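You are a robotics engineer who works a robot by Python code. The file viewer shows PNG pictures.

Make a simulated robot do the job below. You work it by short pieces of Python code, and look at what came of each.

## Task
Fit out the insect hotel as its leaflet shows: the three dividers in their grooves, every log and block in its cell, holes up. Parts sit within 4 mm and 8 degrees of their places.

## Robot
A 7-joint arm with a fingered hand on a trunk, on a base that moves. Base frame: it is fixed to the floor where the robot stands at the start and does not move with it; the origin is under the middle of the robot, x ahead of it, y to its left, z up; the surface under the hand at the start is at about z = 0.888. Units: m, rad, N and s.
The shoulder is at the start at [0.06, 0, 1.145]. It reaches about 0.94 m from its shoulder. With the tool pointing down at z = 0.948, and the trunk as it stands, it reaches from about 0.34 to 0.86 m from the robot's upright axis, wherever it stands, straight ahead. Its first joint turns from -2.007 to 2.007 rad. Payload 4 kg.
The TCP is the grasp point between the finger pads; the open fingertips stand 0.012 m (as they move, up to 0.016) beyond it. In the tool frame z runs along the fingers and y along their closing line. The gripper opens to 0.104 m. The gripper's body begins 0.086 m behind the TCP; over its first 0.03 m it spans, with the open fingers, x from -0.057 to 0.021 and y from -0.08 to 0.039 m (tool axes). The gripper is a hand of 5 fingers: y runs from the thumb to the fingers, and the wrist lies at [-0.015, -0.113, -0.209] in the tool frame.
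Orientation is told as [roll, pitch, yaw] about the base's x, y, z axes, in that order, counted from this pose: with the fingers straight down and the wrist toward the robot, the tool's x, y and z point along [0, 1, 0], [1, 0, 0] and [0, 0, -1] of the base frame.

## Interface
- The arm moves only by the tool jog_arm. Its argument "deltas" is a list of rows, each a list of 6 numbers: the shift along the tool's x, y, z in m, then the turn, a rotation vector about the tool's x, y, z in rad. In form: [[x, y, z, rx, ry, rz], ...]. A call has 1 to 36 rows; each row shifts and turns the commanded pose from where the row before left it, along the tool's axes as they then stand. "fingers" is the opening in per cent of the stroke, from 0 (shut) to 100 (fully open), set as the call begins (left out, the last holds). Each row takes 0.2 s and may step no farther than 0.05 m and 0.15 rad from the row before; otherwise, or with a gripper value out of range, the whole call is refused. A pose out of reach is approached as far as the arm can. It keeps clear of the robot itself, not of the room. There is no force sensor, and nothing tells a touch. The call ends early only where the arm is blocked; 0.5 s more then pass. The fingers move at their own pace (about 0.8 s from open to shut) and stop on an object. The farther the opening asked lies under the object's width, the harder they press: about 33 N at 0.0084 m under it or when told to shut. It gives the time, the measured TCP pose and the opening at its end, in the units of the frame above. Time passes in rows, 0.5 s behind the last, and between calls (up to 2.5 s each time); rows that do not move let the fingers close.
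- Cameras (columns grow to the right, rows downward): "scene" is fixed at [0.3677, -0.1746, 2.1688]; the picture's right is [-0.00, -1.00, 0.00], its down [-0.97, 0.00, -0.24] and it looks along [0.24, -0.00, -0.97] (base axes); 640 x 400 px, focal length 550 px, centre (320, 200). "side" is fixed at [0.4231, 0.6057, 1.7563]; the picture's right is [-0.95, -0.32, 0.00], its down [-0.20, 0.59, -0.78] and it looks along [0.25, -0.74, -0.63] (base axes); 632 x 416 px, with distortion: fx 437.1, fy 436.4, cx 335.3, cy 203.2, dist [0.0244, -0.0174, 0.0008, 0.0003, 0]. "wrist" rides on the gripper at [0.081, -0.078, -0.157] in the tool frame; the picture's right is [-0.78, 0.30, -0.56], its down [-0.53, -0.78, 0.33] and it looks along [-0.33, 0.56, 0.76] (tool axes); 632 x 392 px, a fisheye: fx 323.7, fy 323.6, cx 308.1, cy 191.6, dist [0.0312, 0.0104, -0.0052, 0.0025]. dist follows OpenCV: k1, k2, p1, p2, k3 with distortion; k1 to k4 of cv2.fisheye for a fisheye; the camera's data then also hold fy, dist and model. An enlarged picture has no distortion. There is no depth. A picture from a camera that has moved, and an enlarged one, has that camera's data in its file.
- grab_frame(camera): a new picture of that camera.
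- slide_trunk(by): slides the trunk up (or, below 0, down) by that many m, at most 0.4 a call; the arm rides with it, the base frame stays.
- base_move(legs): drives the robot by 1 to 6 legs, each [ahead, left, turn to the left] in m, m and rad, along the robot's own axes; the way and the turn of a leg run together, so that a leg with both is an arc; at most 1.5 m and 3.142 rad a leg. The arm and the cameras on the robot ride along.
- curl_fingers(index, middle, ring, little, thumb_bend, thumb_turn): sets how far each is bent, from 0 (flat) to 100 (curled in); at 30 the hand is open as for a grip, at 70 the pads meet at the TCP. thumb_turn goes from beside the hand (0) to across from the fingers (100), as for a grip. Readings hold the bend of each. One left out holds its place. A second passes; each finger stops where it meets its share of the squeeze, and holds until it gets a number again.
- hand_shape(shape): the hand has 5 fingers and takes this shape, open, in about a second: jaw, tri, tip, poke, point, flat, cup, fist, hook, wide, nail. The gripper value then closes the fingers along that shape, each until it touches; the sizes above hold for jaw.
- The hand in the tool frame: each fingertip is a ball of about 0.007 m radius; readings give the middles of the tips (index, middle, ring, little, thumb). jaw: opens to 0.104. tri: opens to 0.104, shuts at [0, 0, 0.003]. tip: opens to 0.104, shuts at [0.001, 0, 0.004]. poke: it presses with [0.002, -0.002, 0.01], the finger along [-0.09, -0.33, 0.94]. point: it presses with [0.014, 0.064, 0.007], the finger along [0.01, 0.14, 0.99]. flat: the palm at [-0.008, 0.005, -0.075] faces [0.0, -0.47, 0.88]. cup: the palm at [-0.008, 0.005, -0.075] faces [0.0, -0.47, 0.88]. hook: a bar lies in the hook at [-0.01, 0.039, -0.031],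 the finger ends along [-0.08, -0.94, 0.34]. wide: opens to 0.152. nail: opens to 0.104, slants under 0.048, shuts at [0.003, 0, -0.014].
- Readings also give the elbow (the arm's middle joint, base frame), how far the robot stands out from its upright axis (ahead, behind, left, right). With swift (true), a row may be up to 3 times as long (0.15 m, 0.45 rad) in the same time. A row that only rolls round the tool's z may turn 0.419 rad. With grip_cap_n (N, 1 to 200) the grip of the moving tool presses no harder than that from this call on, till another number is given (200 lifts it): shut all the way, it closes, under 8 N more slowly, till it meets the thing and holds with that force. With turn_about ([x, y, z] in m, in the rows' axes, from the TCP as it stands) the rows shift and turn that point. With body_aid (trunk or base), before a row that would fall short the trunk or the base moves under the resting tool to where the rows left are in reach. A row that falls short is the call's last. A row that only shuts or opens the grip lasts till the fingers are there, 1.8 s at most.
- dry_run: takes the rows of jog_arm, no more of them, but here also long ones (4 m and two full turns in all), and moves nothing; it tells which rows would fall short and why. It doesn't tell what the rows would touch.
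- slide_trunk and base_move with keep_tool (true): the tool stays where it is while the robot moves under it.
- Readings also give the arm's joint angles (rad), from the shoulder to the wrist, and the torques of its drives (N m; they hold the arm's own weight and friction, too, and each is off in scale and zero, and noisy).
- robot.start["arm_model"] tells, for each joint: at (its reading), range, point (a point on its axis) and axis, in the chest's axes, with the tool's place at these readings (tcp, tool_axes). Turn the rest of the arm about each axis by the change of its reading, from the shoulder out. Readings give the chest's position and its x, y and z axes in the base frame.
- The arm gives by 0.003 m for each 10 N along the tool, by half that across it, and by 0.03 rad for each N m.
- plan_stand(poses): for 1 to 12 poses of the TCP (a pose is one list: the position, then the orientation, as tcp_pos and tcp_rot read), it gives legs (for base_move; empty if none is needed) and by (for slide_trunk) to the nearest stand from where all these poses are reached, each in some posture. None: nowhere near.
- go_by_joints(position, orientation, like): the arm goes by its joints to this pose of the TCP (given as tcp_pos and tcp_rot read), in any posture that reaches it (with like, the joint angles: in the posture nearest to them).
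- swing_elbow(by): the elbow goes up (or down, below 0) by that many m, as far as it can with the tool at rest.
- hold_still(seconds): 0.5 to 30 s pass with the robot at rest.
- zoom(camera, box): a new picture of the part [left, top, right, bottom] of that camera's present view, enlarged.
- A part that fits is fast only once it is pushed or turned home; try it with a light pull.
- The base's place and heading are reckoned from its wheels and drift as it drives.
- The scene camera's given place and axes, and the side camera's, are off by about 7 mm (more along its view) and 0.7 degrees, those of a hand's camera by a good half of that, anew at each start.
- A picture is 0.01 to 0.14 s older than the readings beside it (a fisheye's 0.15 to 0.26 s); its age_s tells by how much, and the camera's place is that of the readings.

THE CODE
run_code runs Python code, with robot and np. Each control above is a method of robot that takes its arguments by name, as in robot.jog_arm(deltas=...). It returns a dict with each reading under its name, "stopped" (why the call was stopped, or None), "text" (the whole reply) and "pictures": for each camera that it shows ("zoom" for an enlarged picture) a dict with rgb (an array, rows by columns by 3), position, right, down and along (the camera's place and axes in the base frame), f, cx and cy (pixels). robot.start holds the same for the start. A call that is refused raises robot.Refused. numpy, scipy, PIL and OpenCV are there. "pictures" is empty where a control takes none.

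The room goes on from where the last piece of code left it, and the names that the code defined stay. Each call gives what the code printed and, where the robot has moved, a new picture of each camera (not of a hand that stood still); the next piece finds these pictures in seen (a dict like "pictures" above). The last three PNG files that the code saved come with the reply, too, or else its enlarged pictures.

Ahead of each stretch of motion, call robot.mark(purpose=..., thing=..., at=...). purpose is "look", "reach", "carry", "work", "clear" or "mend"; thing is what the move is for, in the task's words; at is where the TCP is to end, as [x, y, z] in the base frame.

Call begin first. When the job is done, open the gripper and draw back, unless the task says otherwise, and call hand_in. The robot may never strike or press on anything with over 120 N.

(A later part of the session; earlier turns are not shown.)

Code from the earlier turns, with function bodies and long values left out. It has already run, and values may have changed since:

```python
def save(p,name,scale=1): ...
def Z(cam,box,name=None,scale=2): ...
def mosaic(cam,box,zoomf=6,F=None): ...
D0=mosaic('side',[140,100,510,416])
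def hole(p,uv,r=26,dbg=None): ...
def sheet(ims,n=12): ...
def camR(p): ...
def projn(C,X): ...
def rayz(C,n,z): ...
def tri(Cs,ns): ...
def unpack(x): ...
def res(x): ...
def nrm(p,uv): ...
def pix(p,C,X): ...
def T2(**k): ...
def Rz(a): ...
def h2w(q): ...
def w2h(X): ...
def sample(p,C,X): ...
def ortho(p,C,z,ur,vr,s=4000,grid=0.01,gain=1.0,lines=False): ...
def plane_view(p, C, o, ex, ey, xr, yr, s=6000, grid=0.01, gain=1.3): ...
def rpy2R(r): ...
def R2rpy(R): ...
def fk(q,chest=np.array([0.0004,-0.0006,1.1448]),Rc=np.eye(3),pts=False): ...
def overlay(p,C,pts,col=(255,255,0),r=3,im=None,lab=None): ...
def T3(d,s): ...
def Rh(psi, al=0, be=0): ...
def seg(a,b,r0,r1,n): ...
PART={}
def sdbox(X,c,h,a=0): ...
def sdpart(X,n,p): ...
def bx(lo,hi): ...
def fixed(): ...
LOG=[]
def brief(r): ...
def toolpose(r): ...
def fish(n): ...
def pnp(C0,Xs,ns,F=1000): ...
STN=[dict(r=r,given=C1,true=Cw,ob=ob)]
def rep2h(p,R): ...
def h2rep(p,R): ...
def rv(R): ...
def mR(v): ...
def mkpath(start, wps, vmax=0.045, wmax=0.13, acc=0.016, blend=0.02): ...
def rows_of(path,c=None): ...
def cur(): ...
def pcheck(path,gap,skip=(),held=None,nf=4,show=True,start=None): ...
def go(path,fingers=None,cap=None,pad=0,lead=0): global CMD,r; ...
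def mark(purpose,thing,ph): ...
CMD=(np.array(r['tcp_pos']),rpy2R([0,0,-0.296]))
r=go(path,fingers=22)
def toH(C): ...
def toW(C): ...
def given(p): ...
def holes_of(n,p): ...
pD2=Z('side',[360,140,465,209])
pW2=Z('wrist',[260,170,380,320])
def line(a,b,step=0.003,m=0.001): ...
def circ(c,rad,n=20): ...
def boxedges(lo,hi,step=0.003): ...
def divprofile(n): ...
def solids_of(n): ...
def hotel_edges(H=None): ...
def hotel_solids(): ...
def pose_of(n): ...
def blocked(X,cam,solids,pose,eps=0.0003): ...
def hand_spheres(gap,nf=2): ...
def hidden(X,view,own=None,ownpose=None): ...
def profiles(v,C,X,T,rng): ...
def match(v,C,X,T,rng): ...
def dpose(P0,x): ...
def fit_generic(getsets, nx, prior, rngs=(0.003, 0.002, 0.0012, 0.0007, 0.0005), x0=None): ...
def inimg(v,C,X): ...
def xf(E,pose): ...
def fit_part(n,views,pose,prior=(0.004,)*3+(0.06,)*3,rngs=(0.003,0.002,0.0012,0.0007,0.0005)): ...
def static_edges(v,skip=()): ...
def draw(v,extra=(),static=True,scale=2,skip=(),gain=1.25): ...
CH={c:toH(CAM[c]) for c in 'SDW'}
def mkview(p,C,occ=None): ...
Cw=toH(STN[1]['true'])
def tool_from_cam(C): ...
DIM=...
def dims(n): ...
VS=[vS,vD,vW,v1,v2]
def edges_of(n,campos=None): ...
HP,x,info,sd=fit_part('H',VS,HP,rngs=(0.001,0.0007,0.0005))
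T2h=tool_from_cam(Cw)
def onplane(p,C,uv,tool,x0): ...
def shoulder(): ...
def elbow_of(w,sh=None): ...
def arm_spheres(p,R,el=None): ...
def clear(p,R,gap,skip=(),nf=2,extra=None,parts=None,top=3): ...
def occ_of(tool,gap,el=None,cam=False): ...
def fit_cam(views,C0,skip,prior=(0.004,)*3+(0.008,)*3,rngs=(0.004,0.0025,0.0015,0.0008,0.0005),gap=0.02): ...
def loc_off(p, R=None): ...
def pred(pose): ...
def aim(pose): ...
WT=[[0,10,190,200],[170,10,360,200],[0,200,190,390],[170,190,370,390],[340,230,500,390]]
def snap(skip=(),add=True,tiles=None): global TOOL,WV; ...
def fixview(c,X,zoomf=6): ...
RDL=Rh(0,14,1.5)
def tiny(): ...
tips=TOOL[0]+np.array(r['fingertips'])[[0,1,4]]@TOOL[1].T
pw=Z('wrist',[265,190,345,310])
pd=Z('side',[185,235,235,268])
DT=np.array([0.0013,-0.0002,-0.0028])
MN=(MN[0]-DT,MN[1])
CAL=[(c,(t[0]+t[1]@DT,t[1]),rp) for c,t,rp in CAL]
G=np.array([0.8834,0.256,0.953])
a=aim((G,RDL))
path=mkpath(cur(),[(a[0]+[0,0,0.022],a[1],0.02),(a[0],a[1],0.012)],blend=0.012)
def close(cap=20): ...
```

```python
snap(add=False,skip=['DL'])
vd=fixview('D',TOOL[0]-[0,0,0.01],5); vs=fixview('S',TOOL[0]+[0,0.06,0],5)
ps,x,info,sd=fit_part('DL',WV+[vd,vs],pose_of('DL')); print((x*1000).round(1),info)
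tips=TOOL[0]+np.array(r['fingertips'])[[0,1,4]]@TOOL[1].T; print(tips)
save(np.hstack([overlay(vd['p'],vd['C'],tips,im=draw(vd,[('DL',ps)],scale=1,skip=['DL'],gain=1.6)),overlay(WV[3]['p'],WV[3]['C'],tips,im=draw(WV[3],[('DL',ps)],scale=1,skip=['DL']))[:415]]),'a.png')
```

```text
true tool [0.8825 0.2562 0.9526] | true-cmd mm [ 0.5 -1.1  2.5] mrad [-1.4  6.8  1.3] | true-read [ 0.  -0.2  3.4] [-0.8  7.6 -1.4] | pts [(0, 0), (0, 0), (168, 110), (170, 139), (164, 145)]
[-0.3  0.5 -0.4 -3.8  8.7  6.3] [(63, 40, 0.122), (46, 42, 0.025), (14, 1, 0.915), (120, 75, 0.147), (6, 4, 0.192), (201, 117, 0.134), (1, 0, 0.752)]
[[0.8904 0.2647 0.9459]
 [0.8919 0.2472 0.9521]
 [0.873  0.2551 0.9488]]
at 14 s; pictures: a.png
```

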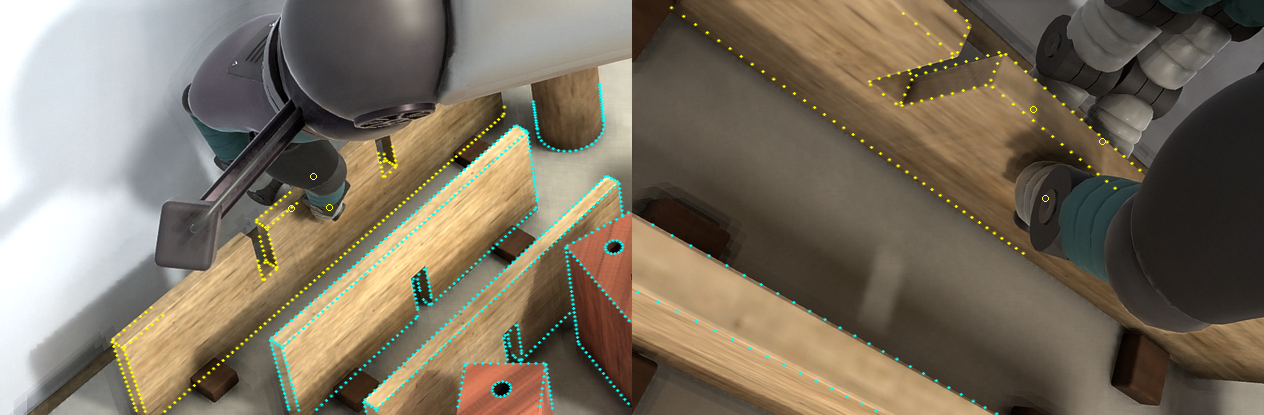

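```python
CAL[-1]=(cur(),TOOL,rep2h(*toolpose(r)))
def inv(A): return (-A[1].T@A[0],A[1].T)
def mul(A,B): return (A[0]+A[1]@B[0],A[1]@B[1])
HELD='DL'; INH=mul(inv(TOOL),ps); PART.pop('DL'); print(INH)
def heldpts(n=None,inh=None):
    n=n or HELD; X,_=xf(edges_of(n,np.array([0.1,0,0.1])),inh or INH); X=X[::3]; return np.c_[X,np.zeros(len(X))]
for nm,k in {'roof L':dict(S=(612,317),D=(518,416)),'roof R':dict(S=(895,396),D=(662,287))}.items():
    X,e=T2(**k); print(nm,w2h(X),e)
def tool_for(objpose): return mul(objpose,inv(INH))
def hot(u,v,z,a): return (HP[0]+HP[1]@np.array([u,v,z]),HP[1]@Rz(np.radians(a)))
GOAL=hot(0,0,0,180)   # top face flush with the rim
hov=aim(tool_for((GOAL[0]+[0,0,0.058+0.009],GOAL[1])))
c=cur(); print(hov[0],np.degrees(rv(hov[1]@Rh(90,14,1.5).T)))
path=mkpath(c,[(c[0]+[0,0,0.025],c[1],0.015),(c[0]+[-0.03,0.005,0.10],c[1]),([0.70,0.24,1.06],Rh(12,14,1.5)),([0.62,0.08,1.06],Rh(55,14,1.5)),(hov[0]+[0,0,0.025],hov[1]),(hov[0],hov[1],0.015)],vmax=0.04,wmax=0.11,blend=0.035)
pcheck([pred(q) for q in path],0.005,held=heldpts(),start=TOOL)
def dry(path): 
    t=robot.dry_run(deltas=rows_of(path)[0][:36])['text']; print(t.split('fingertips at')[0]); return t.startswith('every row is in reach')
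ok=dry(path)
```

```text
(array([-0.0062,  0.0008, -0.0063]), array([[ 0.9718, -0.0042, -0.2357],
       [ 0.0042, -0.9994,  0.035 ],
       [-0.2357, -0.035 , -0.9712]]))
roof L [0.7559 0.062  0.9794] [0.0006 0.0006]
roof R [ 0.7549 -0.1603  0.9805] [0.0025 0.0025]
[ 0.6179 -0.0494  1.0289] [ 0.7854  0.2624 -0.193 ]
26 rows; clearances:
   ('LC', (0.0077, 'held', [0.868, 0.259, 1.016]))
   ('hB', (0.0086, 'held', [0.619, -0.049, 1.032]))
   ('hF', (0.0089, 'held', [0.619, -0.049, 1.032]))
   ('roof', (0.0094, 'held', [0.619, -0.049, 1.034]))
   ('wall', (0.0107, 'f1', [0.883, 0.256, 0.961]))
every row is in reach
at 14 s; pictures: scene, wrist, side
```

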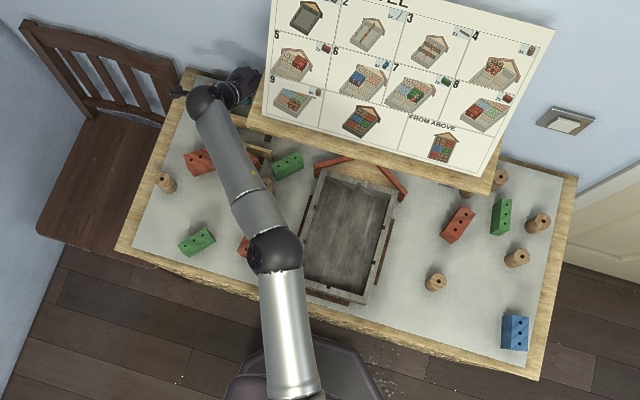

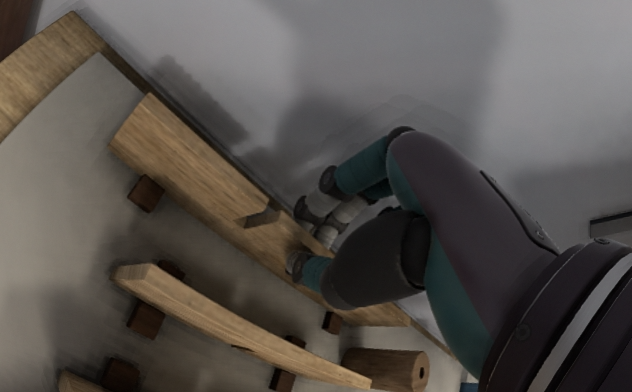

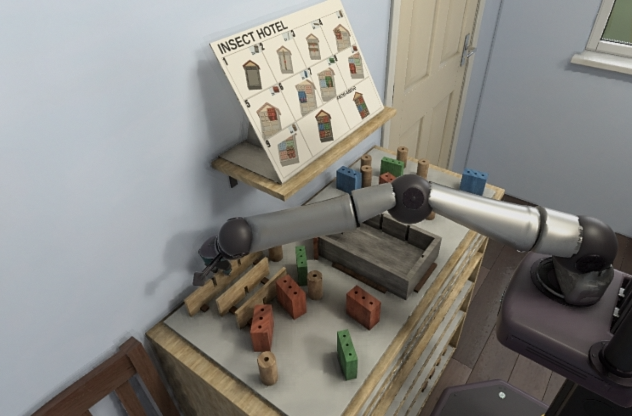

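```python
mark('carry','long divider',tool_for(GOAL)[0])
c=cur()
go(mkpath(c,[(c[0]+[0,0,0.02],c[1],0.012),(c[0]+[-0.008,0.006,0.075],c[1],0.025)]))
def score(views,sets):
    s=0
    for v,(C,X,T) in zip(views,sets):
        if len(X)==0: continue
        q,nn,sc,w=match(v,C,X,T,0.0005); e=((pix(v['p'],C,X)-q)*nn).sum(1)/sc; s+=(w*np.exp(-0.5*(e/0.0002)**2)).sum()
    return s
def snap(skip=(),add=True,tiles=None,quiet=False):
    global WV,TOOL
    WV=[mkview(Z('wrist',b),None) for b in (tiles or WT)]
    c=cur(); rp=rep2h(*toolpose(r)); t0=pred(c); best=None; rs=np.random.RandomState(0)
    for k in range(5):
        t=t0 if k==0 else dpose(t0,np.r_[rs.randn(3)*0.0013,rs.randn(3)*0.003])
        C,x,info,sd=fit_cam(WV,mul(t,MN),skip,prior=(0.002,)*3+(0.005,)*3,rngs=(0.003,0.002,0.0012,0.0007,0.0005) if k==0 else (0.002,0.0012,0.0007,0.0005),gap=r['finger_gap'])
        if k==0: E=[static_edges(v,skip) for v in WV]
        s=score(WV,[(C,*e) for e in E])
        if best is None or s>best[0]: best=(s,C,info)
    s,C,info=best; TOOL=tool_from_cam(C)
    for v in WV: v['C']=C; v['occ']=occ_of(TOOL,r['finger_gap'])
    print('true tool',TOOL[0],'| vs pred mm',((TOOL[0]-t0[0])*1000).round(1),'mrad',(rv(TOOL[1]@t0[1].T)*1000).round(1),'| true-read',((TOOL[0]-rp[0])*1000).round(1),(rv(TOOL[1]@rp[1].T)*1000).round(1),'| pts %d/%d'%(sum(i[1] for i in info),sum(i[0] for i in info)))
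    if add: CAL.append((c,TOOL,rp))
    return TOOL
def see_held(zoomf=None,n_try=4):
    global INH,HV,OBJ
    p0=mul(TOOL,INH); X=p0[0]-[0,0,0.035]; zf=zoomf or (4 if HELD=='DL' else 5 if HELD[0]=='D' else 6)
    HV=[fixview('D',X,zf),fixview('S',X,zf-1 if HELD[0]=='D' else zf)]; V=WV+HV; best=None; rs=np.random.RandomState(1)
    for k in range(n_try):
        p=p0 if k==0 else dpose(p0,np.r_[rs.randn(3)*0.001,rs.randn(3)*0.02])
        ps,x,info,sd=fit_part(HELD,V,p,prior=(0.003,)*3+(0.06,0.06,0.06 if HELD[0]!='L' else 1e-5))
        S_=[]
        for v in V:
            Xe,Te=xf(edges_of(HELD,(v['C'][0]-ps[0])@ps[1]),ps); kk=inimg(v,v['C'],Xe); Xe,Te=Xe[kk],Te[kk]
            if len(Xe): kk=~hidden(Xe,v,HELD,ps); Xe,Te=Xe[kk],Te[kk]
            S_.append((v['C'],Xe,Te))
        s=score(V,S_)
        if best is None or s>best[0]: best=(s,ps,info)
    s,OBJ,info=best; INH=mul(inv(TOOL),OBJ)
    print(HELD,'in hand moved mm',((OBJ[0]-p0[0])*1000).round(1),'mrad',(rv(OBJ[1]@p0[1].T)*1000).round(1),'pts',[(a,b) for a,b,_ in info if a])
    return OBJ
def showheld(name='a.png',k=3):
    ex=[(HELD,OBJ)] if HELD else []
    a=draw(HV[0],ex,scale=1,gain=1.4); b=draw(WV[k],ex,scale=1); 
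    save(np.hstack([a,b[:415]]),name)
snap(); see_held(); showheld(); print(r['fingertips'])
```

```text
t 15.4 stop None pos(h) [0.875  0.2628 1.0267] err mm [ 1.1 -0.5  1.7] mrad [-0.5 -0.8  2.7] gap 0.0027 q [-0.457, 1.278, 0.766, 0.445, -1.379, 1.201, 0.806] chest z 1.1435
true tool [0.8752 0.2619 1.0264] | vs pred mm [-0.  -0.2 -1.6] mrad [ 2.3 -1.1  3. ] | true-read [ 0.2 -0.9 -0.3] [-0.6  7.1 -1.6] | pts 511/680
DL in hand moved mm [-0.1 -0.4  1.9] mrad [21.9 -7.8 34.7] pts [(100, 62), (48, 23), (25, 10), (168, 88), (351, 182), (24, 0)]
[[0.0105, 0.0071, 0.0033], [-0.0082, 0.0091, 0.0032], [-0.0244, -0.0056, -0.0653], [-0.0367, -0.0057, -0.0705], [-0.0001, -0.0096, 0.0037]]
at 15 s; pictures: scene, wrist, side, a.png
```

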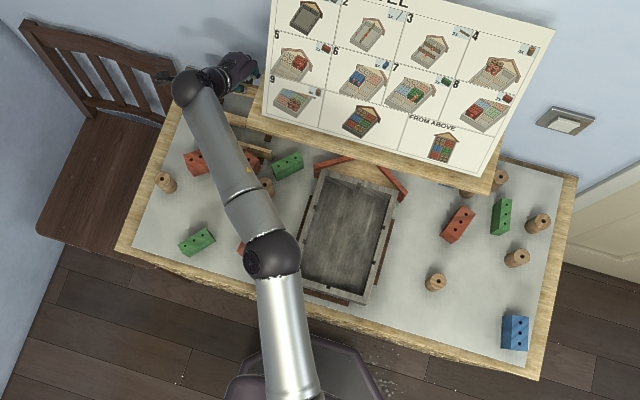

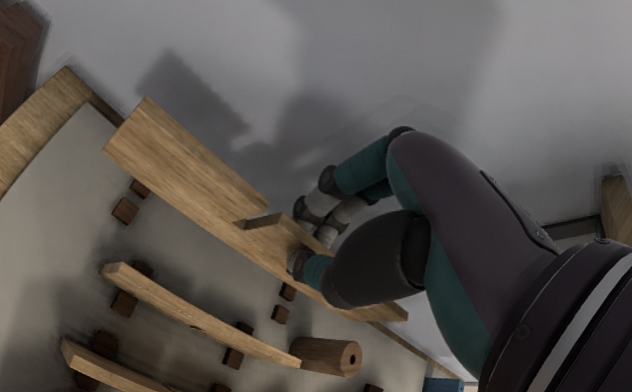

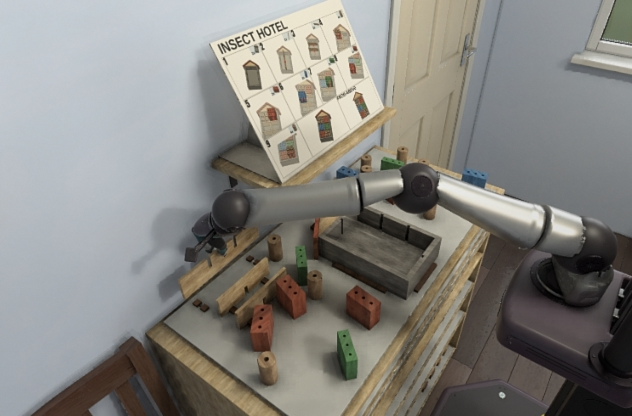

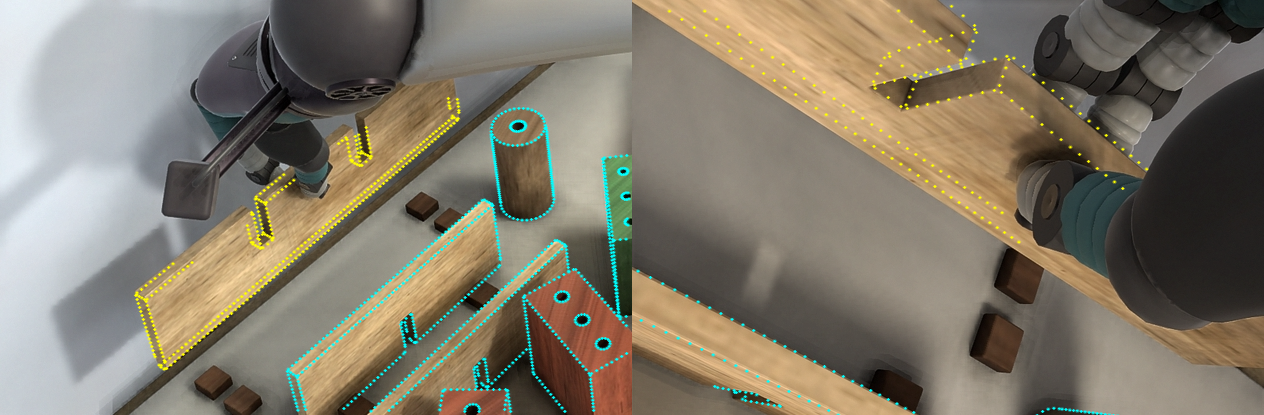

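```python
_hid=hidden
def hidden(X,view,own=None,ownpose=None):
    out=_hid(X,view,own,ownpose)
    if HELD:
        if own==HELD: out|=blocked(X,view['C'][0],solids_of(own),ownpose)
        else: out|=blocked(X,view['C'][0],solids_of(HELD),mul(tool_from_cam(view['C']) if view.get('wr') else TOOL,INH),eps=-0.002)
    return out
_mk=mkview
def mkview(p,C,occ=None):
    v=_mk(p,C,occ); v['wr']=C is None; return v
snap(add=False); CAL[-1]=(cur(),TOOL,CAL[-1][2]); see_held(); print(INH)
hov=aim(tool_for((GOAL[0]+[0,0,0.058+0.012],GOAL[1])))
c=cur(); print(hov[0],np.degrees(rv(hov[1]@Rh(90,14,1.5).T)))
path=mkpath(c,[(c[0]+[-0.04,0.005,0.028],c[1]),([0.70,0.24,1.06],Rh(12,14,1.5)),([0.62,0.08,1.06],Rh(55,14,1.5)),(hov[0]+[0,0,0.022],hov[1]),(hov[0],hov[1],0.015)],vmax=0.04,wmax=0.11,blend=0.035)
o=pcheck([pred(q) for q in path],0.005,held=heldpts(),start=TOOL)
if o[0][1][0]>0.004:
    go(path); snap(); see_held()
    def rel(goal=None):
        g=goal or GOAL; e=rv(OBJ[1]@g[1].T); d=dims(HELD); b=OBJ[0]+OBJ[1]@[0,0,-d[2]]; gb=g[0]+g[1]@[0,0,-d[2]]
        print('bottom centre - goal mm',((b-gb)@HP[1]*1000).round(2),'rot mrad',(e*1000).round(1),'bottom z',b[2].round(4))
    rel(); showheld()
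```

```text
true tool [0.8752 0.2619 1.0264] | vs pred mm [-0.  -0.1 -0.7] mrad [ 1.1 -0.5  1.4] | true-read [ 0.2 -0.9 -0.3] [-0.6  7.1 -1.7] | pts 509/680
DL in hand moved mm [0.7 0.1 1.3] mrad [ 5.1 31.8  5.2] pts [(79, 46), (44, 4), (14, 9), (120, 50), (231, 180), (20, 9)]
(array([-0.0072,  0.0014, -0.0094]), array([[ 0.964 , -0.0486, -0.2616],
       [-0.0343, -0.9977,  0.059 ],
       [-0.2638, -0.048 , -0.9634]]))
[ 0.6179 -0.0495  1.0285] [ 2.154  -1.3142 -2.4604]
22 rows; clearances:
   ('roof', (0.0094, 'held', [0.619, -0.049, 1.032]))
   ('hB', (0.0116, 'held', [0.619, -0.049, 1.032]))
   ('hF', (0.0119, 'held', [0.619, -0.049, 1.032]))
   ('LC', (0.0186, 'held', [0.862, 0.264, 1.037]))
   ('wall', (0.0207, 'f1', [0.873, 0.262, 1.028]))
t 21.1 stop None pos(h) [ 0.6188 -0.0491  1.0302] err mm [0.9 0.3 1.7] mrad [-0.2  2.8 -0.8] gap 0.0016 q [1.208, 1.347, 1.681, 1.946, -0.929, 0.937, -0.995] chest z 1.1464
true tool [ 0.619  -0.0519  1.033 ] | vs pred mm [ 0.2 -2.8  1.2] mrad [-3.  -0.7 -5.1] | true-read [ 0.2 -2.8  2.8] [-5.3 -0.4 -2.8] | pts 1002/1205
DL in hand moved mm [-0.5  0.5 -3.8] mrad [-17.7  -4.8 -51.2] pts [(65, 61), (48, 48), (13, 13), (119, 95), (4, 2), (350, 168), (196, 94)]
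bottom centre - goal mm [-0.09 -3.46 67.5 ] rot mrad [-20.7  -5.4 -56.2] bottom z 0.9823
at 21 s; pictures: scene, wrist, side, a.png
```

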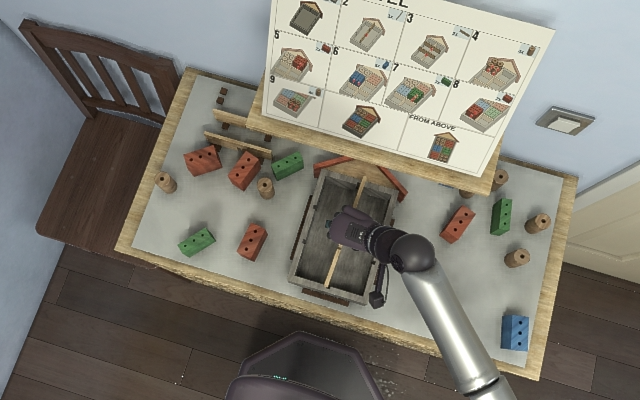

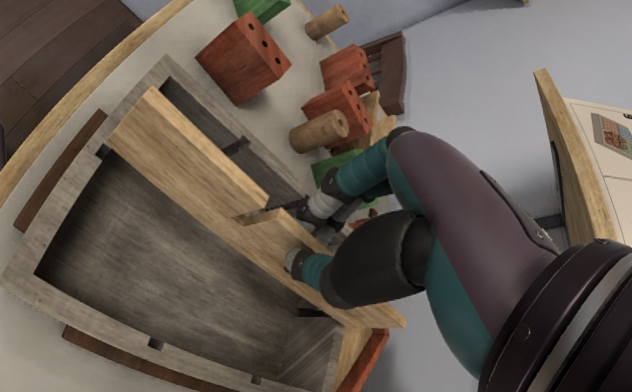

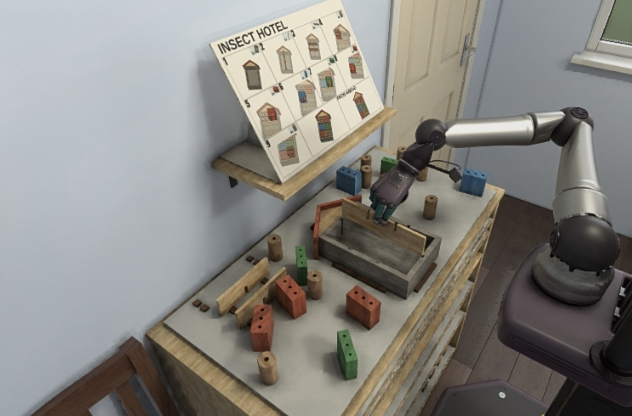

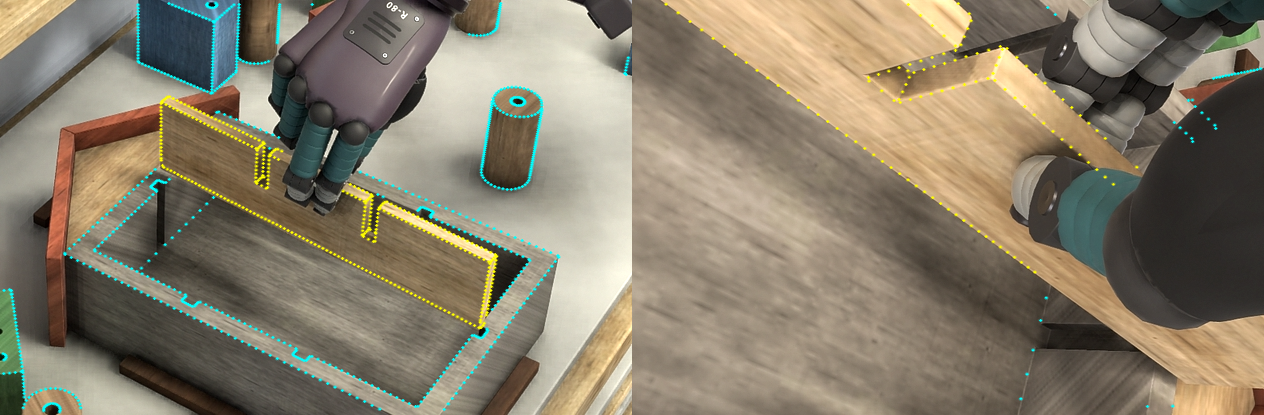

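```python
print(r['fingertips'],r['bend'])
see_held(n_try=8); rel(); print(INH)
save(np.hstack([draw(HV[1],[(HELD,OBJ)],scale=2)[:,300:1000],draw(HV[0],[(HELD,OBJ)],scale=2)[:800,250:1100]]),'a.png')
```

```text
[[0.0073, 0.0079, 0.0043], [-0.0067, 0.0082, 0.004], [-0.0248, -0.0046, -0.0654], [-0.0367, -0.0057, -0.0705], [0.0004, -0.0088, 0.0028]] [69.0, 69.0, 100.0, 100.0, 69.0, 100.0]
DL in hand moved mm [-0.2 -0.1  0.1] mrad [45.3 -1.9  0.2] pts [(64, 51), (50, 45), (12, 6), (116, 76), (4, 1), (351, 274), (204, 97)]
bottom centre - goal mm [-0.17 -0.97 67.59] rot mrad [ 24.6  -6.  -56.1] bottom z 0.9824
(array([-0.0056,  0.0015, -0.006 ]), array([[ 0.9664,  0.0079, -0.2571],
       [ 0.0165, -0.9994,  0.0313],
       [-0.2566, -0.0345, -0.9659]]))
at 21 s; pictures: a.png
```

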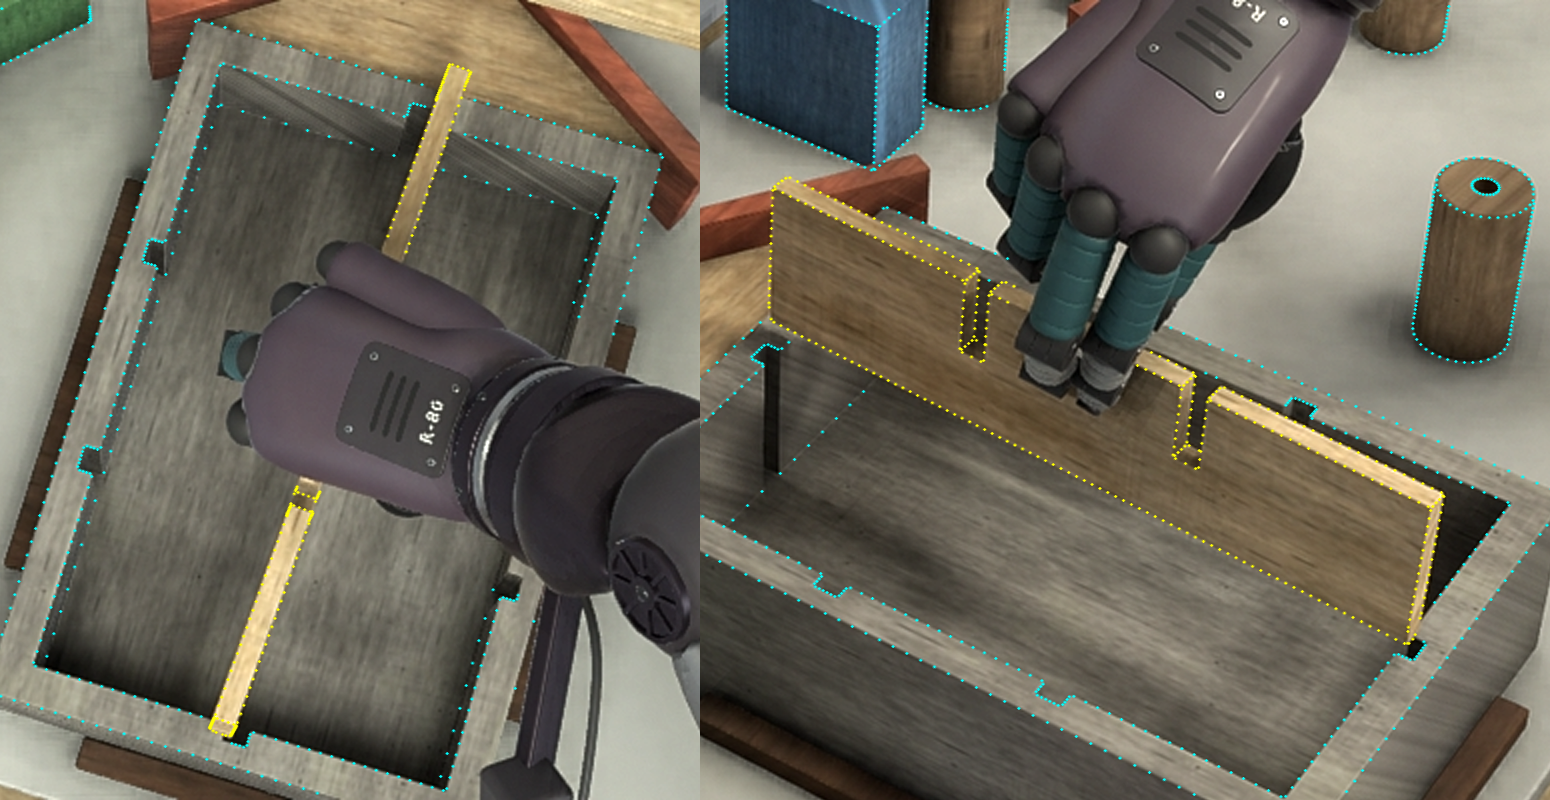

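```python
ims=[plane_view(D0,CH['D'],[PART[n]['c'][0],0.3338,0.9606],[-1,0,0],[0,0,1],(-0.012,0.012),(-0.064,0.004),s=9000,grid=0.005,gain=1.8) for n in('D1','D2')]
ims.append(plane_view(D0,CH['D'],[0.8834,0.375,0.9606],[-1,0,0],[0,0,1],(-0.012,0.012),(-0.064,0.004),s=9000,grid=0.005,gain=1.8))
pe=Z('wrist',[90,75,170,165]); 
ims.append(plane_view(pe,WV[0]['C'],OBJ[0]+OBJ[1]@[0.12365,0,0],OBJ[1][:,1],OBJ[1][:,2],(-0.012,0.012),(-0.064,0.004),s=9000,grid=0.005,gain=1.3))
pd=Z('side',[385,215,445,260]); 
ims.append(plane_view(pd,CH['D'],OBJ[0]+OBJ[1]@[0.12365,0,0],OBJ[1][:,1],OBJ[1][:,2],(-0.012,0.012),(-0.064,0.004),s=9000,grid=0.005,gain=1.6))
save(np.hstack(ims),'a.png')
```

```text
at 21 s; pictures: a.png
```

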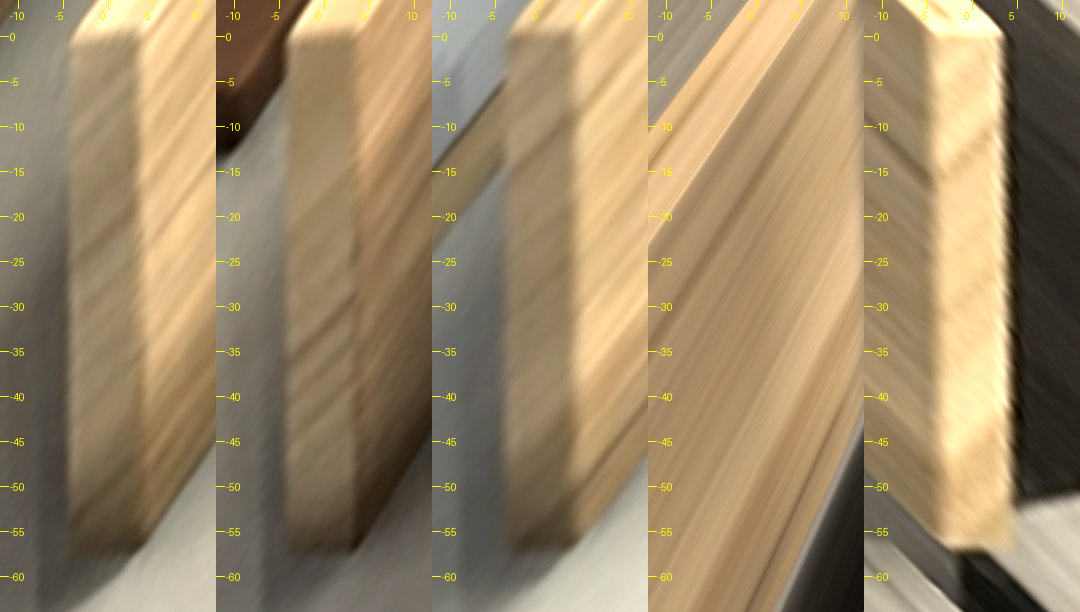

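```python
DH=0.0572; DTH=0.004; NZ=0.029
def divprofile(n):
    L=dims(n)[0]/2; g=0.0047
    if n=='DL': return [(-L,0),(-0.041-g,0),(-0.041-g,-NZ),(-0.041+g,-NZ),(-0.041+g,0),(0.041-g,0),(0.041-g,-NZ),(0.041+g,-NZ),(0.041+g,0),(L,0),(L,-DH),(-L,-DH)]
    return [(-L,0),(L,0),(L,-DH),(g,-DH),(g,-DH+NZ),(-g,-DH+NZ),(-g,-DH),(-L,-DH)]
_eo2=edges_of; _so=solids_of
def edges_of(n,campos=None):
    if n[0]!='D': return _eo2(n,campos)
    pr=divprofile(n);E=[]
    for (x0,z0),(x1,z1) in zip(pr,pr[1:]+pr[:1]):
        for s in(-1,1): E.append(line([x0,s*DTH,z0],[x1,s*DTH,z1],0.003))
        E.append(line([x0,-DTH,z0],[x0,DTH,z0],0.0015))
    return np.vstack(E)
def solids_of(n):
    if n[0]!='D': return _so(n)
    L=dims(n)[0]/2;g=0.0047;B=lambda x0,x1,z0,z1:('b',np.array([x0,-DTH,z0]),np.array([x1,DTH,z1]))
    if n=='DL': return [B(-L,L,-DH,-NZ),B(-L,-0.041-g,-DH,0),B(-0.041+g,0.041-g,-DH,0),B(0.041+g,L,-DH,0)]
    return [B(-L,L,-DH+NZ,0),B(-L,-g,-DH,0),B(g,L,-DH,0)]
def fit_dims(n,V,pose):
    d0=np.array([dims(n)[0],2*DTH,DH])
    def gs(x,masks):
        ps=dpose(pose,x); sc=1+x[6:9]/d0
        if masks is None:
            o=[]
            for v in V:
                E=edges_of(n); X,T=xf(E,ps); k=inimg(v,v['C'],X); E=E[k]; o.append(E[~hidden(X[k],v,n,ps)] if len(E) else E)
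            return o
        return [(v,v['C'],*xf(E*np.r_[sc,1,1,1],ps)) for v,E in zip(V,masks)]
    x,info,sd=fit_generic(gs,9,np.array([0.002]*3+[0.03]*3+[0.002]*3),(0.0015,0.001,0.0007,0.0005)); print(n,(x[:6]*1000).round(1),((d0+x[6:])*1000).round(2),info); return dpose(pose,x)
see_held(n_try=6); rel(); fit_dims('DL',WV+HV,OBJ)
h=HELD; HELD=None
for n in('D1','D2'): fit_dims(n,VS,pose_of(n))
HELD=h; tiny()
```

```text
DL in hand moved mm [ 0.1  0.1 -0. ] mrad [-18.5   0.3   0.2] pts [(68, 61), (48, 47), (13, 13), (122, 90), (4, 2), (365, 287), (269, 135)]
bottom centre - goal mm [-0.14 -1.94 67.55] rot mrad [  6.2  -6.2 -55.8] bottom z 0.9823
DL [ 0.  -0.   0.1  0.1 -0.   0.1] [247.32   7.81  57.59] [(68, 62, 0.049), (48, 47, 0.078), (13, 13, 0.019), (121, 100, 0.201), (4, 2, 0.248), (365, 297, 0.11), (269, 115, 0.278)]
D1 [-0.1  0.   0.1  1.1 -8.8 -0.6] [165.36   7.99  57.55] [(103, 92, 0.07), (264, 220, 0.091), (211, 135, 0.111), (0, 0, 0), (264, 225, 0.127)]
D2 [-0.1  0.   0.1  1.2 -4.7  0.6] [165.43   7.72  57.56] [(253, 237, 0.048), (224, 187, 0.064), (153, 132, 0.083), (0, 0, 0), (172, 154, 0.077)]
at 21 s; pictures: a.png
```

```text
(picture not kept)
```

```python
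DH=0.0576; DTH=0.00395; DIM['DL'][2]=DIM['D'][2]=DH; DIM['D'][0]=0.1653
GOAL=hot(0,0,-0.0004,180)
def cmd_for(objpose):
    t=tool_for(objpose); c=cur(); return (c[0]+t[0]-TOOL[0],t[1]@TOOL[1].T@c[1])
def up(g,dz,du=0,dv=0): return (g[0]+HP[1]@[du,dv,dz],g[1])
def ends():
    L=dims(HELD)[0]/2; o=[]
    for s in(-1,1):
        for z in(-dims(HELD)[2],0):
            o.append((((OBJ[0]+OBJ[1]@[s*L,0,z])-(GOAL[0]+GOAL[1]@[s*L,0,z]))@HP[1]*1000).round(2).tolist())
    print('ends(bottom,top):',o)
see_held(); rel()
t=cmd_for(up(GOAL,0.058+0.003))
go(mkpath(cur(),[(t[0],t[1],0.008)],wmax=0.11),pad=1)
snap(); see_held(); rel(); ends(); print(r['fingertips']); showheld()
```

```text
DL in hand moved mm [-0.  -0.   0.1] mrad [ 0.8 -0.   0. ] pts [(68, 62), (48, 47), (13, 13), (122, 95), (4, 2), (365, 292), (268, 128)]
bottom centre - goal mm [-0.14 -1.92 68.06] rot mrad [  6.9  -6.2 -55.8] bottom z 0.9828
t 22.3 stop None pos(h) [ 0.6184 -0.0476  1.0241] err mm [-0.1 -0.2  2.6] mrad [ 6.7 -2.2 -3.6] gap 0.0023 q [1.189, 1.374, 1.674, 1.925, -0.918, 0.969, -1.052] chest z 1.1464
true tool [ 0.6192 -0.049   1.0278] | vs pred mm [-0.3  0.6  1.9] mrad [  6.2  -4.7 -12.5] | true-read [ 0.9 -1.4  3.7] [ -5.7   0.1 -12.2] | pts 914/1104
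DL in hand moved mm [0.  0.3 0.2] mrad [-17.4  -0.7   6.9] pts [(70, 61), (46, 46), (14, 13), (123, 98), (2, 1), (365, 303), (261, 65)]
bottom centre - goal mm [-0.01  0.39 63.03] rot mrad [-10.7  -5.1  -5.2] bottom z 0.9778
ends(bottom,top): [[-0.02, -0.25, 63.66], [-0.31, 0.37, 63.66], [-0.01, 1.02, 62.39], [-0.3, 1.64, 62.39]]
[[0.0073, 0.0079, 0.0043], [-0.0074, 0.0078, 0.004], [-0.0248, -0.0046, -0.0654], [-0.0367, -0.0057, -0.0705], [0.0004, -0.0088, 0.0028]]
at 22 s; pictures: scene, wrist, side, a.png
```

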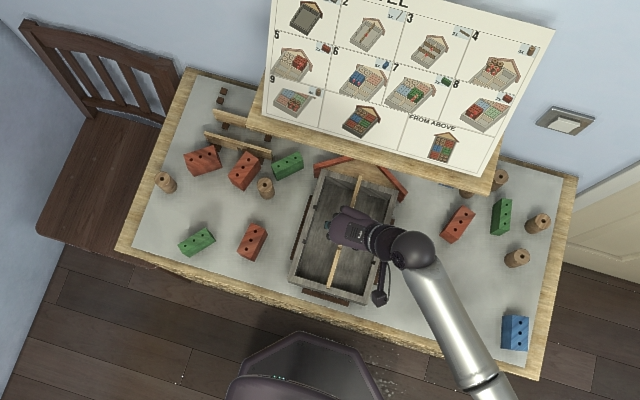

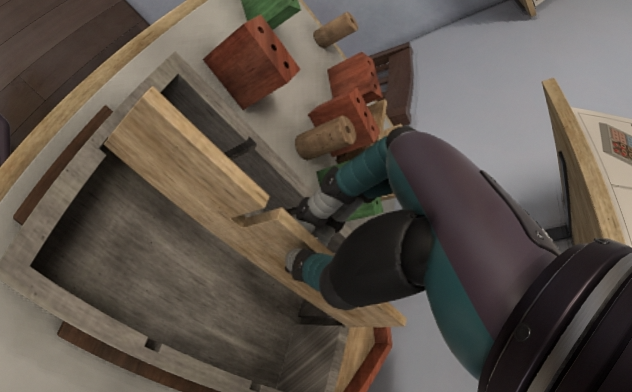

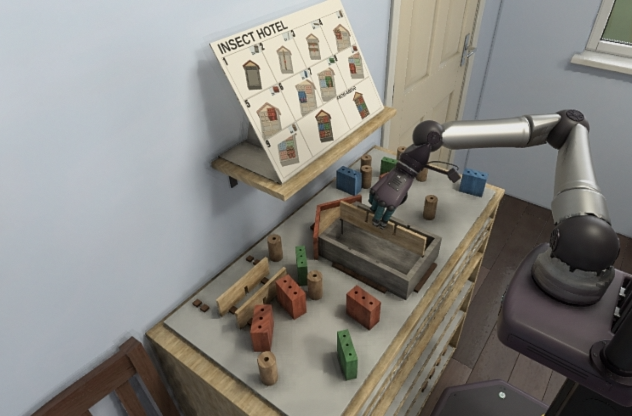

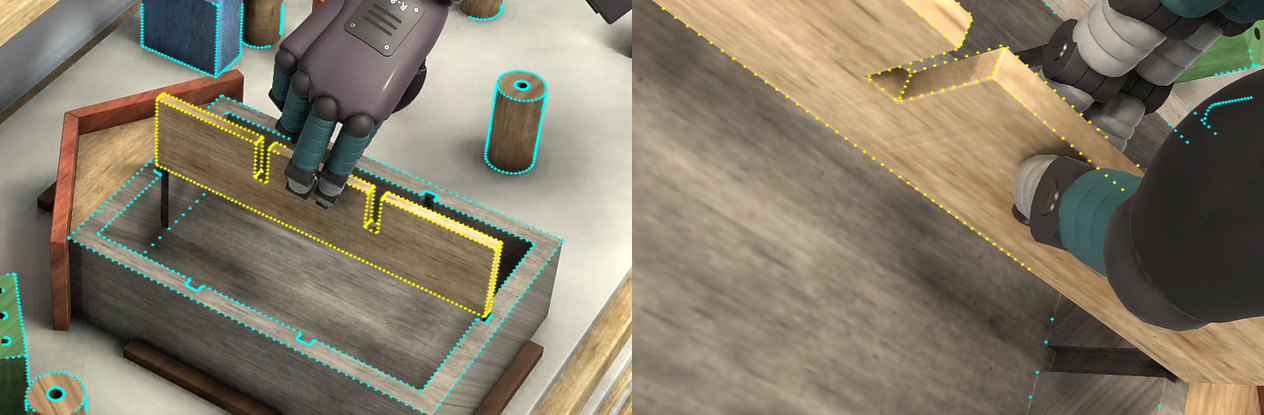

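```python
_hid2=hidden
def hidden(X,view,own=None,ownpose=None):
    out=_hid2(X,view,own,ownpose)
    if own and own[0]!='L' and len(X):
        sol=hotel_solids() if own=='H' else solids_of(own); ps=HP if own=='H' else ownpose; cam=view['C'][0]; d=np.linalg.norm(cam-X.mean(0))
        for ax in range(3):
            for s in(-1,1): out|=blocked(X,cam+ps[1][:,ax]*s*0.05*d,sol,ps,eps=0.0001)
    return out
snap(add=False); see_held(n_try=6); rel(); ends()
def crop(v,X,half,extra,sc=3,gain=1.3):
    im=draw(v,extra,scale=sc,gain=gain); u=(pix(v['p'],v['C'],X)*sc).astype(int); im=np.pad(im,((half,half),(half,half),(0,0))); u=np.clip(u,0,[im.shape[1]-2*half,im.shape[0]-2*half]); return im[u[1]:u[1]+2*half,u[0]:u[0]+2*half]
def showends():
    ims=[]
    for s in(-1,1):
        X=OBJ[0]+OBJ[1]@[s*dims(HELD)[0]/2,0,-0.05]
        for c in 'SD': ims.append(crop(fixview(c,X),X,160,[(HELD,OBJ)]))
    save(np.hstack(ims),'a.png')
showends()
```

```text
true tool [ 0.6192 -0.049   1.0278] | vs pred mm [-0.1  0.3  1. ] mrad [ 3.2 -2.4 -6.3] | true-read [ 0.9 -1.4  3.7] [ -5.7   0.1 -12.2] | pts 911/1099
DL in hand moved mm [ 0.  -0.1 -0.1] mrad [ 0.6  1.  -1.3] pts [(63, 58), (46, 46), (14, 13), (123, 109), (2, 2), (364, 306), (174, 30)]
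bottom centre - goal mm [-0.03  0.32 62.93] rot mrad [-10.1  -4.1  -6.5] bottom z 0.9777
ends(bottom,top): [[-0.03, -0.48, 63.44], [-0.27, 0.11, 63.44], [-0.03, 1.12, 62.43], [-0.26, 1.7, 62.42]]
at 22 s; pictures: a.png
```

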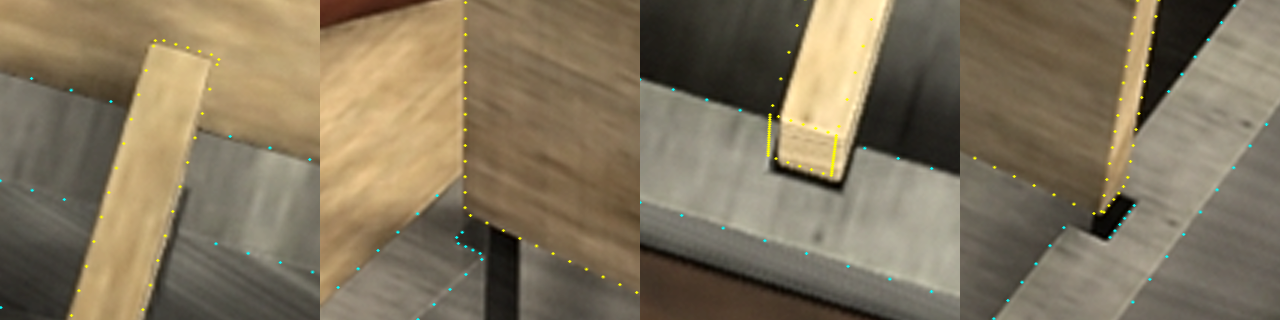

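```python
ev=[fixview(c,OBJ[0]+OBJ[1]@[s*0.09,0,-0.03]) for s in(-1,1) for c in 'SD']
for V,nm in[(ev,'fixed'),(ev+WV,'all'),([ev[0],ev[2]]+WV,'S+W'),([ev[1],ev[3]]+WV,'D+W')]:
    for w in(1,3):
        ev[0]['w']=ev[2]['w']=w
        ps,x,info,sd=fit_part(HELD,V,dpose(OBJ,np.array([-0.0003,-0.0004,0,0,0,0.006])),rngs=(0.002,0.0015,0.001,0.0007,0.0005))
        o=OBJ; OBJ=ps; print(nm,w,[(a,b) for a,b,_ in info]); rel(); OBJ=o
tiny()
```

```text
fixed 1 [(53, 18), (258, 221), (122, 54), (282, 236)]
bottom centre - goal mm [ 0.58 -0.33 62.14] rot mrad [-9.5 -8.1 -2.4] bottom z 0.9769
fixed 3 [(52, 30), (257, 180), (124, 63), (282, 160)]
bottom centre - goal mm [ 0.1  -0.02 62.43] rot mrad [ -8.9 -11.2   0.9] bottom z 0.9772
all 1 [(53, 24), (258, 227), (122, 18), (282, 240), (63, 56), (46, 46), (14, 13), (123, 110), (2, 2)]
bottom centre - goal mm [ 0.02  0.37 62.86] rot mrad [-10.9  -4.1  -6.3] bottom z 0.9777
all 3 [(52, 30), (257, 117), (124, 70), (282, 81), (64, 41), (45, 10), (14, 14), (124, 55), (0, 0)]
bottom centre - goal mm [-0.33  1.01 62.92] rot mrad [ 8.7 -5.7  0.9] bottom z 0.9777
S+W 1 [(51, 35), (123, 64), (63, 57), (47, 46), (14, 14), (125, 100), (0, 0)]
bottom centre - goal mm [-1.26  0.26 63.1 ] rot mrad [-4.  10.6  0.8] bottom z 0.9779
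S+W 3 [(51, 35), (124, 66), (64, 55), (47, 46), (14, 14), (125, 102), (0, 0)]
bottom centre - goal mm [-1.1   0.17 63.55] rot mrad [-5.5  5.5  1.1] bottom z 0.9783
D+W 1 [(258, 221), (282, 239), (63, 60), (46, 46), (14, 13), (123, 112), (2, 2)]
bottom centre - goal mm [ 0.02  0.33 62.8 ] rot mrad [-10.3  -3.5  -7.1] bottom z 0.9776
D+W 3 [(258, 221), (282, 239), (63, 60), (46, 46), (14, 13), (123, 112), (2, 2)]
bottom centre - goal mm [ 0.02  0.33 62.8 ] rot mrad [-10.3  -3.5  -7.1] bottom z 0.9776
at 22 s; pictures: a.png
```

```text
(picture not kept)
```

```python
r=robot.hold_still(seconds=0.5); r['cmd']=CMD; LOG.append(r); print(r['time_s'],r['tcp_pos'],r['tcp_rot'],LOG[-2]['tcp_pos'],LOG[-2]['tcp_rot'])
CAL.pop()
snap(); see_held(n_try=6); rel(); ends(); showends()
```

```text
22.8 [0.5801, -0.2232, 1.024] [-0.261, -0.062, 1.295] [0.5802, -0.2233, 1.0241] [-0.263, -0.063, 1.294]
true tool [ 0.6194 -0.0489  1.0268] | vs pred mm [-0.1  0.8  0.9] mrad [ 7.  -3.  -1.9] | true-read [ 1.2 -1.3  2.8] [-3.9 -0.2 -2.6] | pts 899/1082
DL in hand moved mm [-0.1 -0.8  0.7] mrad [ 13.4 -17.7 -20.4] pts [(61, 61), (49, 48), (13, 13), (124, 106), (14, 14), (364, 287), (175, 98)]
bottom centre - goal mm [ 0.95  0.57 62.67] rot mrad [  3.9 -20.1 -16.4] bottom z 0.9775
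ends(bottom,top): [[0.91, -1.46, 65.15], [-0.25, -1.67, 65.14], [0.99, 2.59, 60.19], [-0.17, 2.37, 60.17]]
at 23 s; pictures: scene, wrist, side, a.png
```

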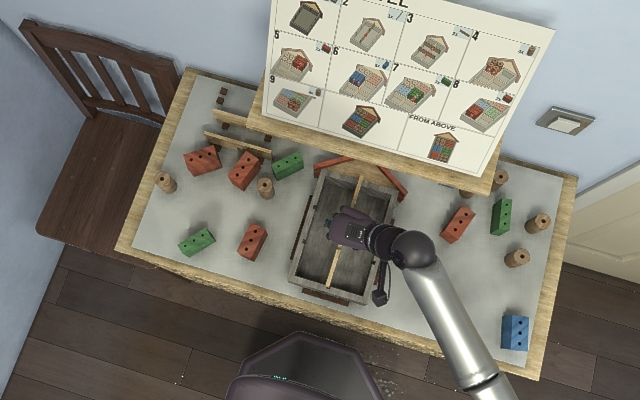

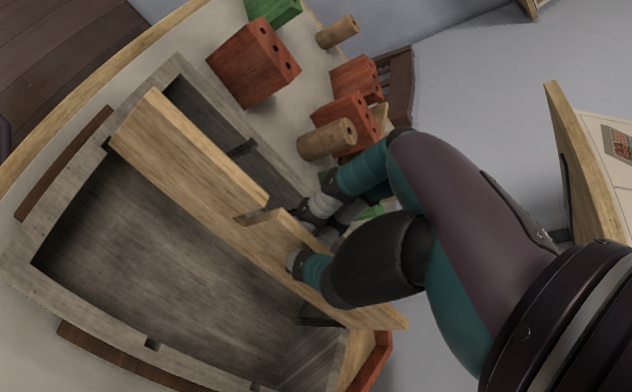

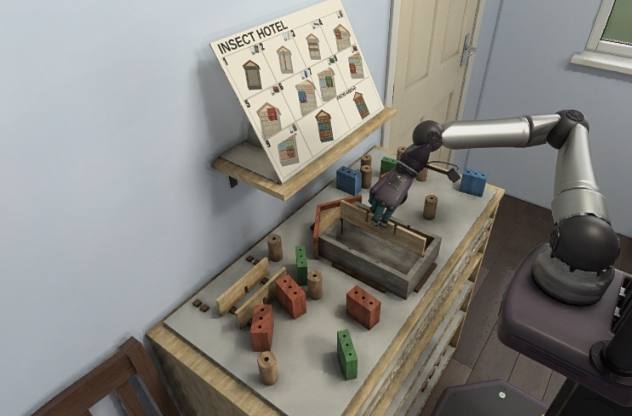

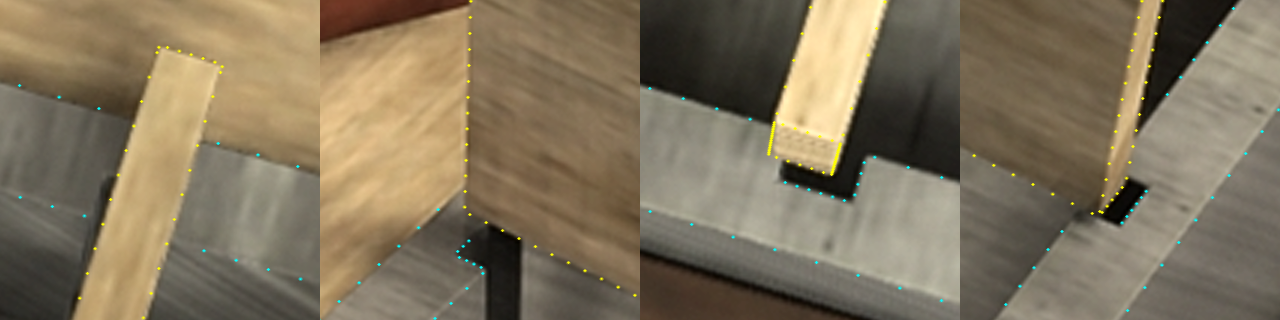

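```python
def wait(s=0.5):
    global r
    r=robot.hold_still(seconds=s); r['cmd']=CMD; LOG.append(r)
def quick():
    global OBJ,INH
    ev=[fixview(c,OBJ[0]+OBJ[1]@[s*0.07,0,-0.03]) for s in(-1,1) for c in 'SD']
    for k in range(2): OBJ,x,info,sd=fit_part(HELD,ev,OBJ,rngs=(0.004,0.003,0.002,0.001,0.0007,0.0005) if k==0 else (0.001,0.0005))
    INH=mul(inv(TOOL),OBJ); print(r['time_s'],[(a,b) for a,b,_ in info],r['finger_gap'],np.array(r['fingertips'])[[0,1,4]].ravel()); rel()
for i in range(3): wait(0.5); quick()
tiny()
```

```text
23.3 [(53, 30), (277, 240), (121, 64), (306, 263)] 0.0028 [ 0.0073  0.0079  0.0043 -0.0101  0.0073  0.0028 -0.0003 -0.0086  0.0027]
bottom centre - goal mm [ 1.36 -0.02 62.58] rot mrad [ -7.3 -20.4  -0.4] bottom z 0.9774
23.8 [(53, 29), (276, 244), (121, 65), (306, 266)] 0.0028 [ 0.0073  0.0079  0.0043 -0.0101  0.0073  0.0028 -0.0003 -0.0086  0.0027]
bottom centre - goal mm [ 1.36 -0.02 62.59] rot mrad [ -7.6 -20.5  -0.3] bottom z 0.9774
24.3 [(53, 28), (274, 232), (122, 60), (306, 256)] 0.0023 [ 0.0073  0.0079  0.0043 -0.0075  0.0089  0.004  -0.0003 -0.0086  0.0027]
bottom centre - goal mm [ 1.23 -0.19 62.55] rot mrad [-11.8 -18.3  14.4] bottom z 0.9773
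at 24 s; pictures: scene, wrist, side, a.png
```

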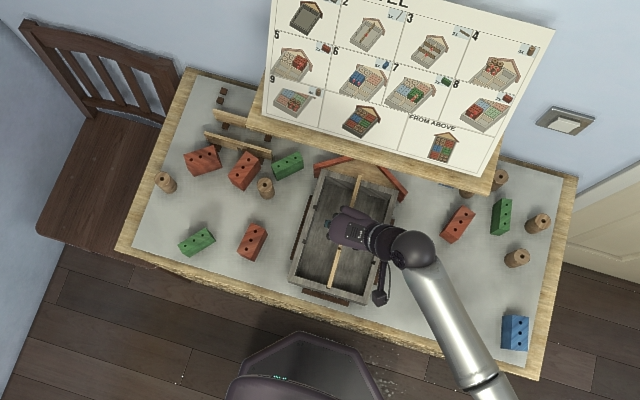

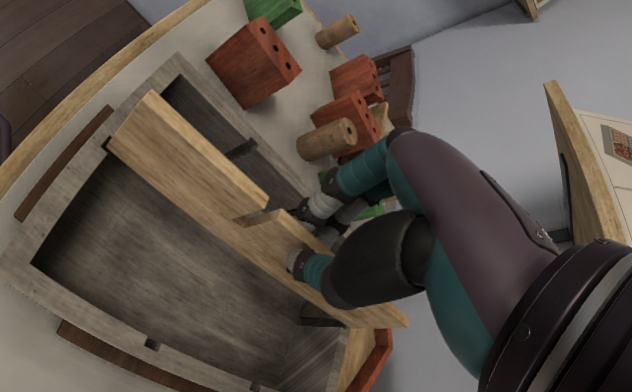

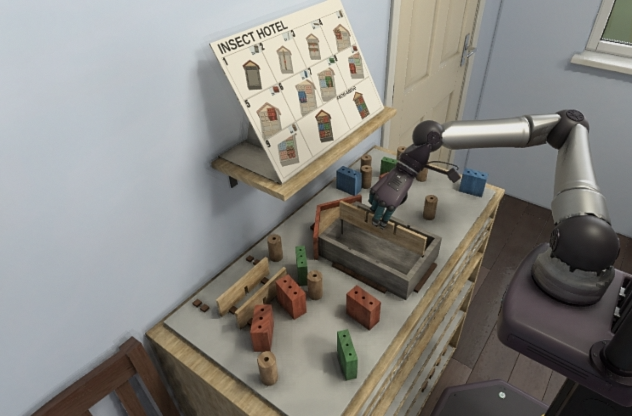

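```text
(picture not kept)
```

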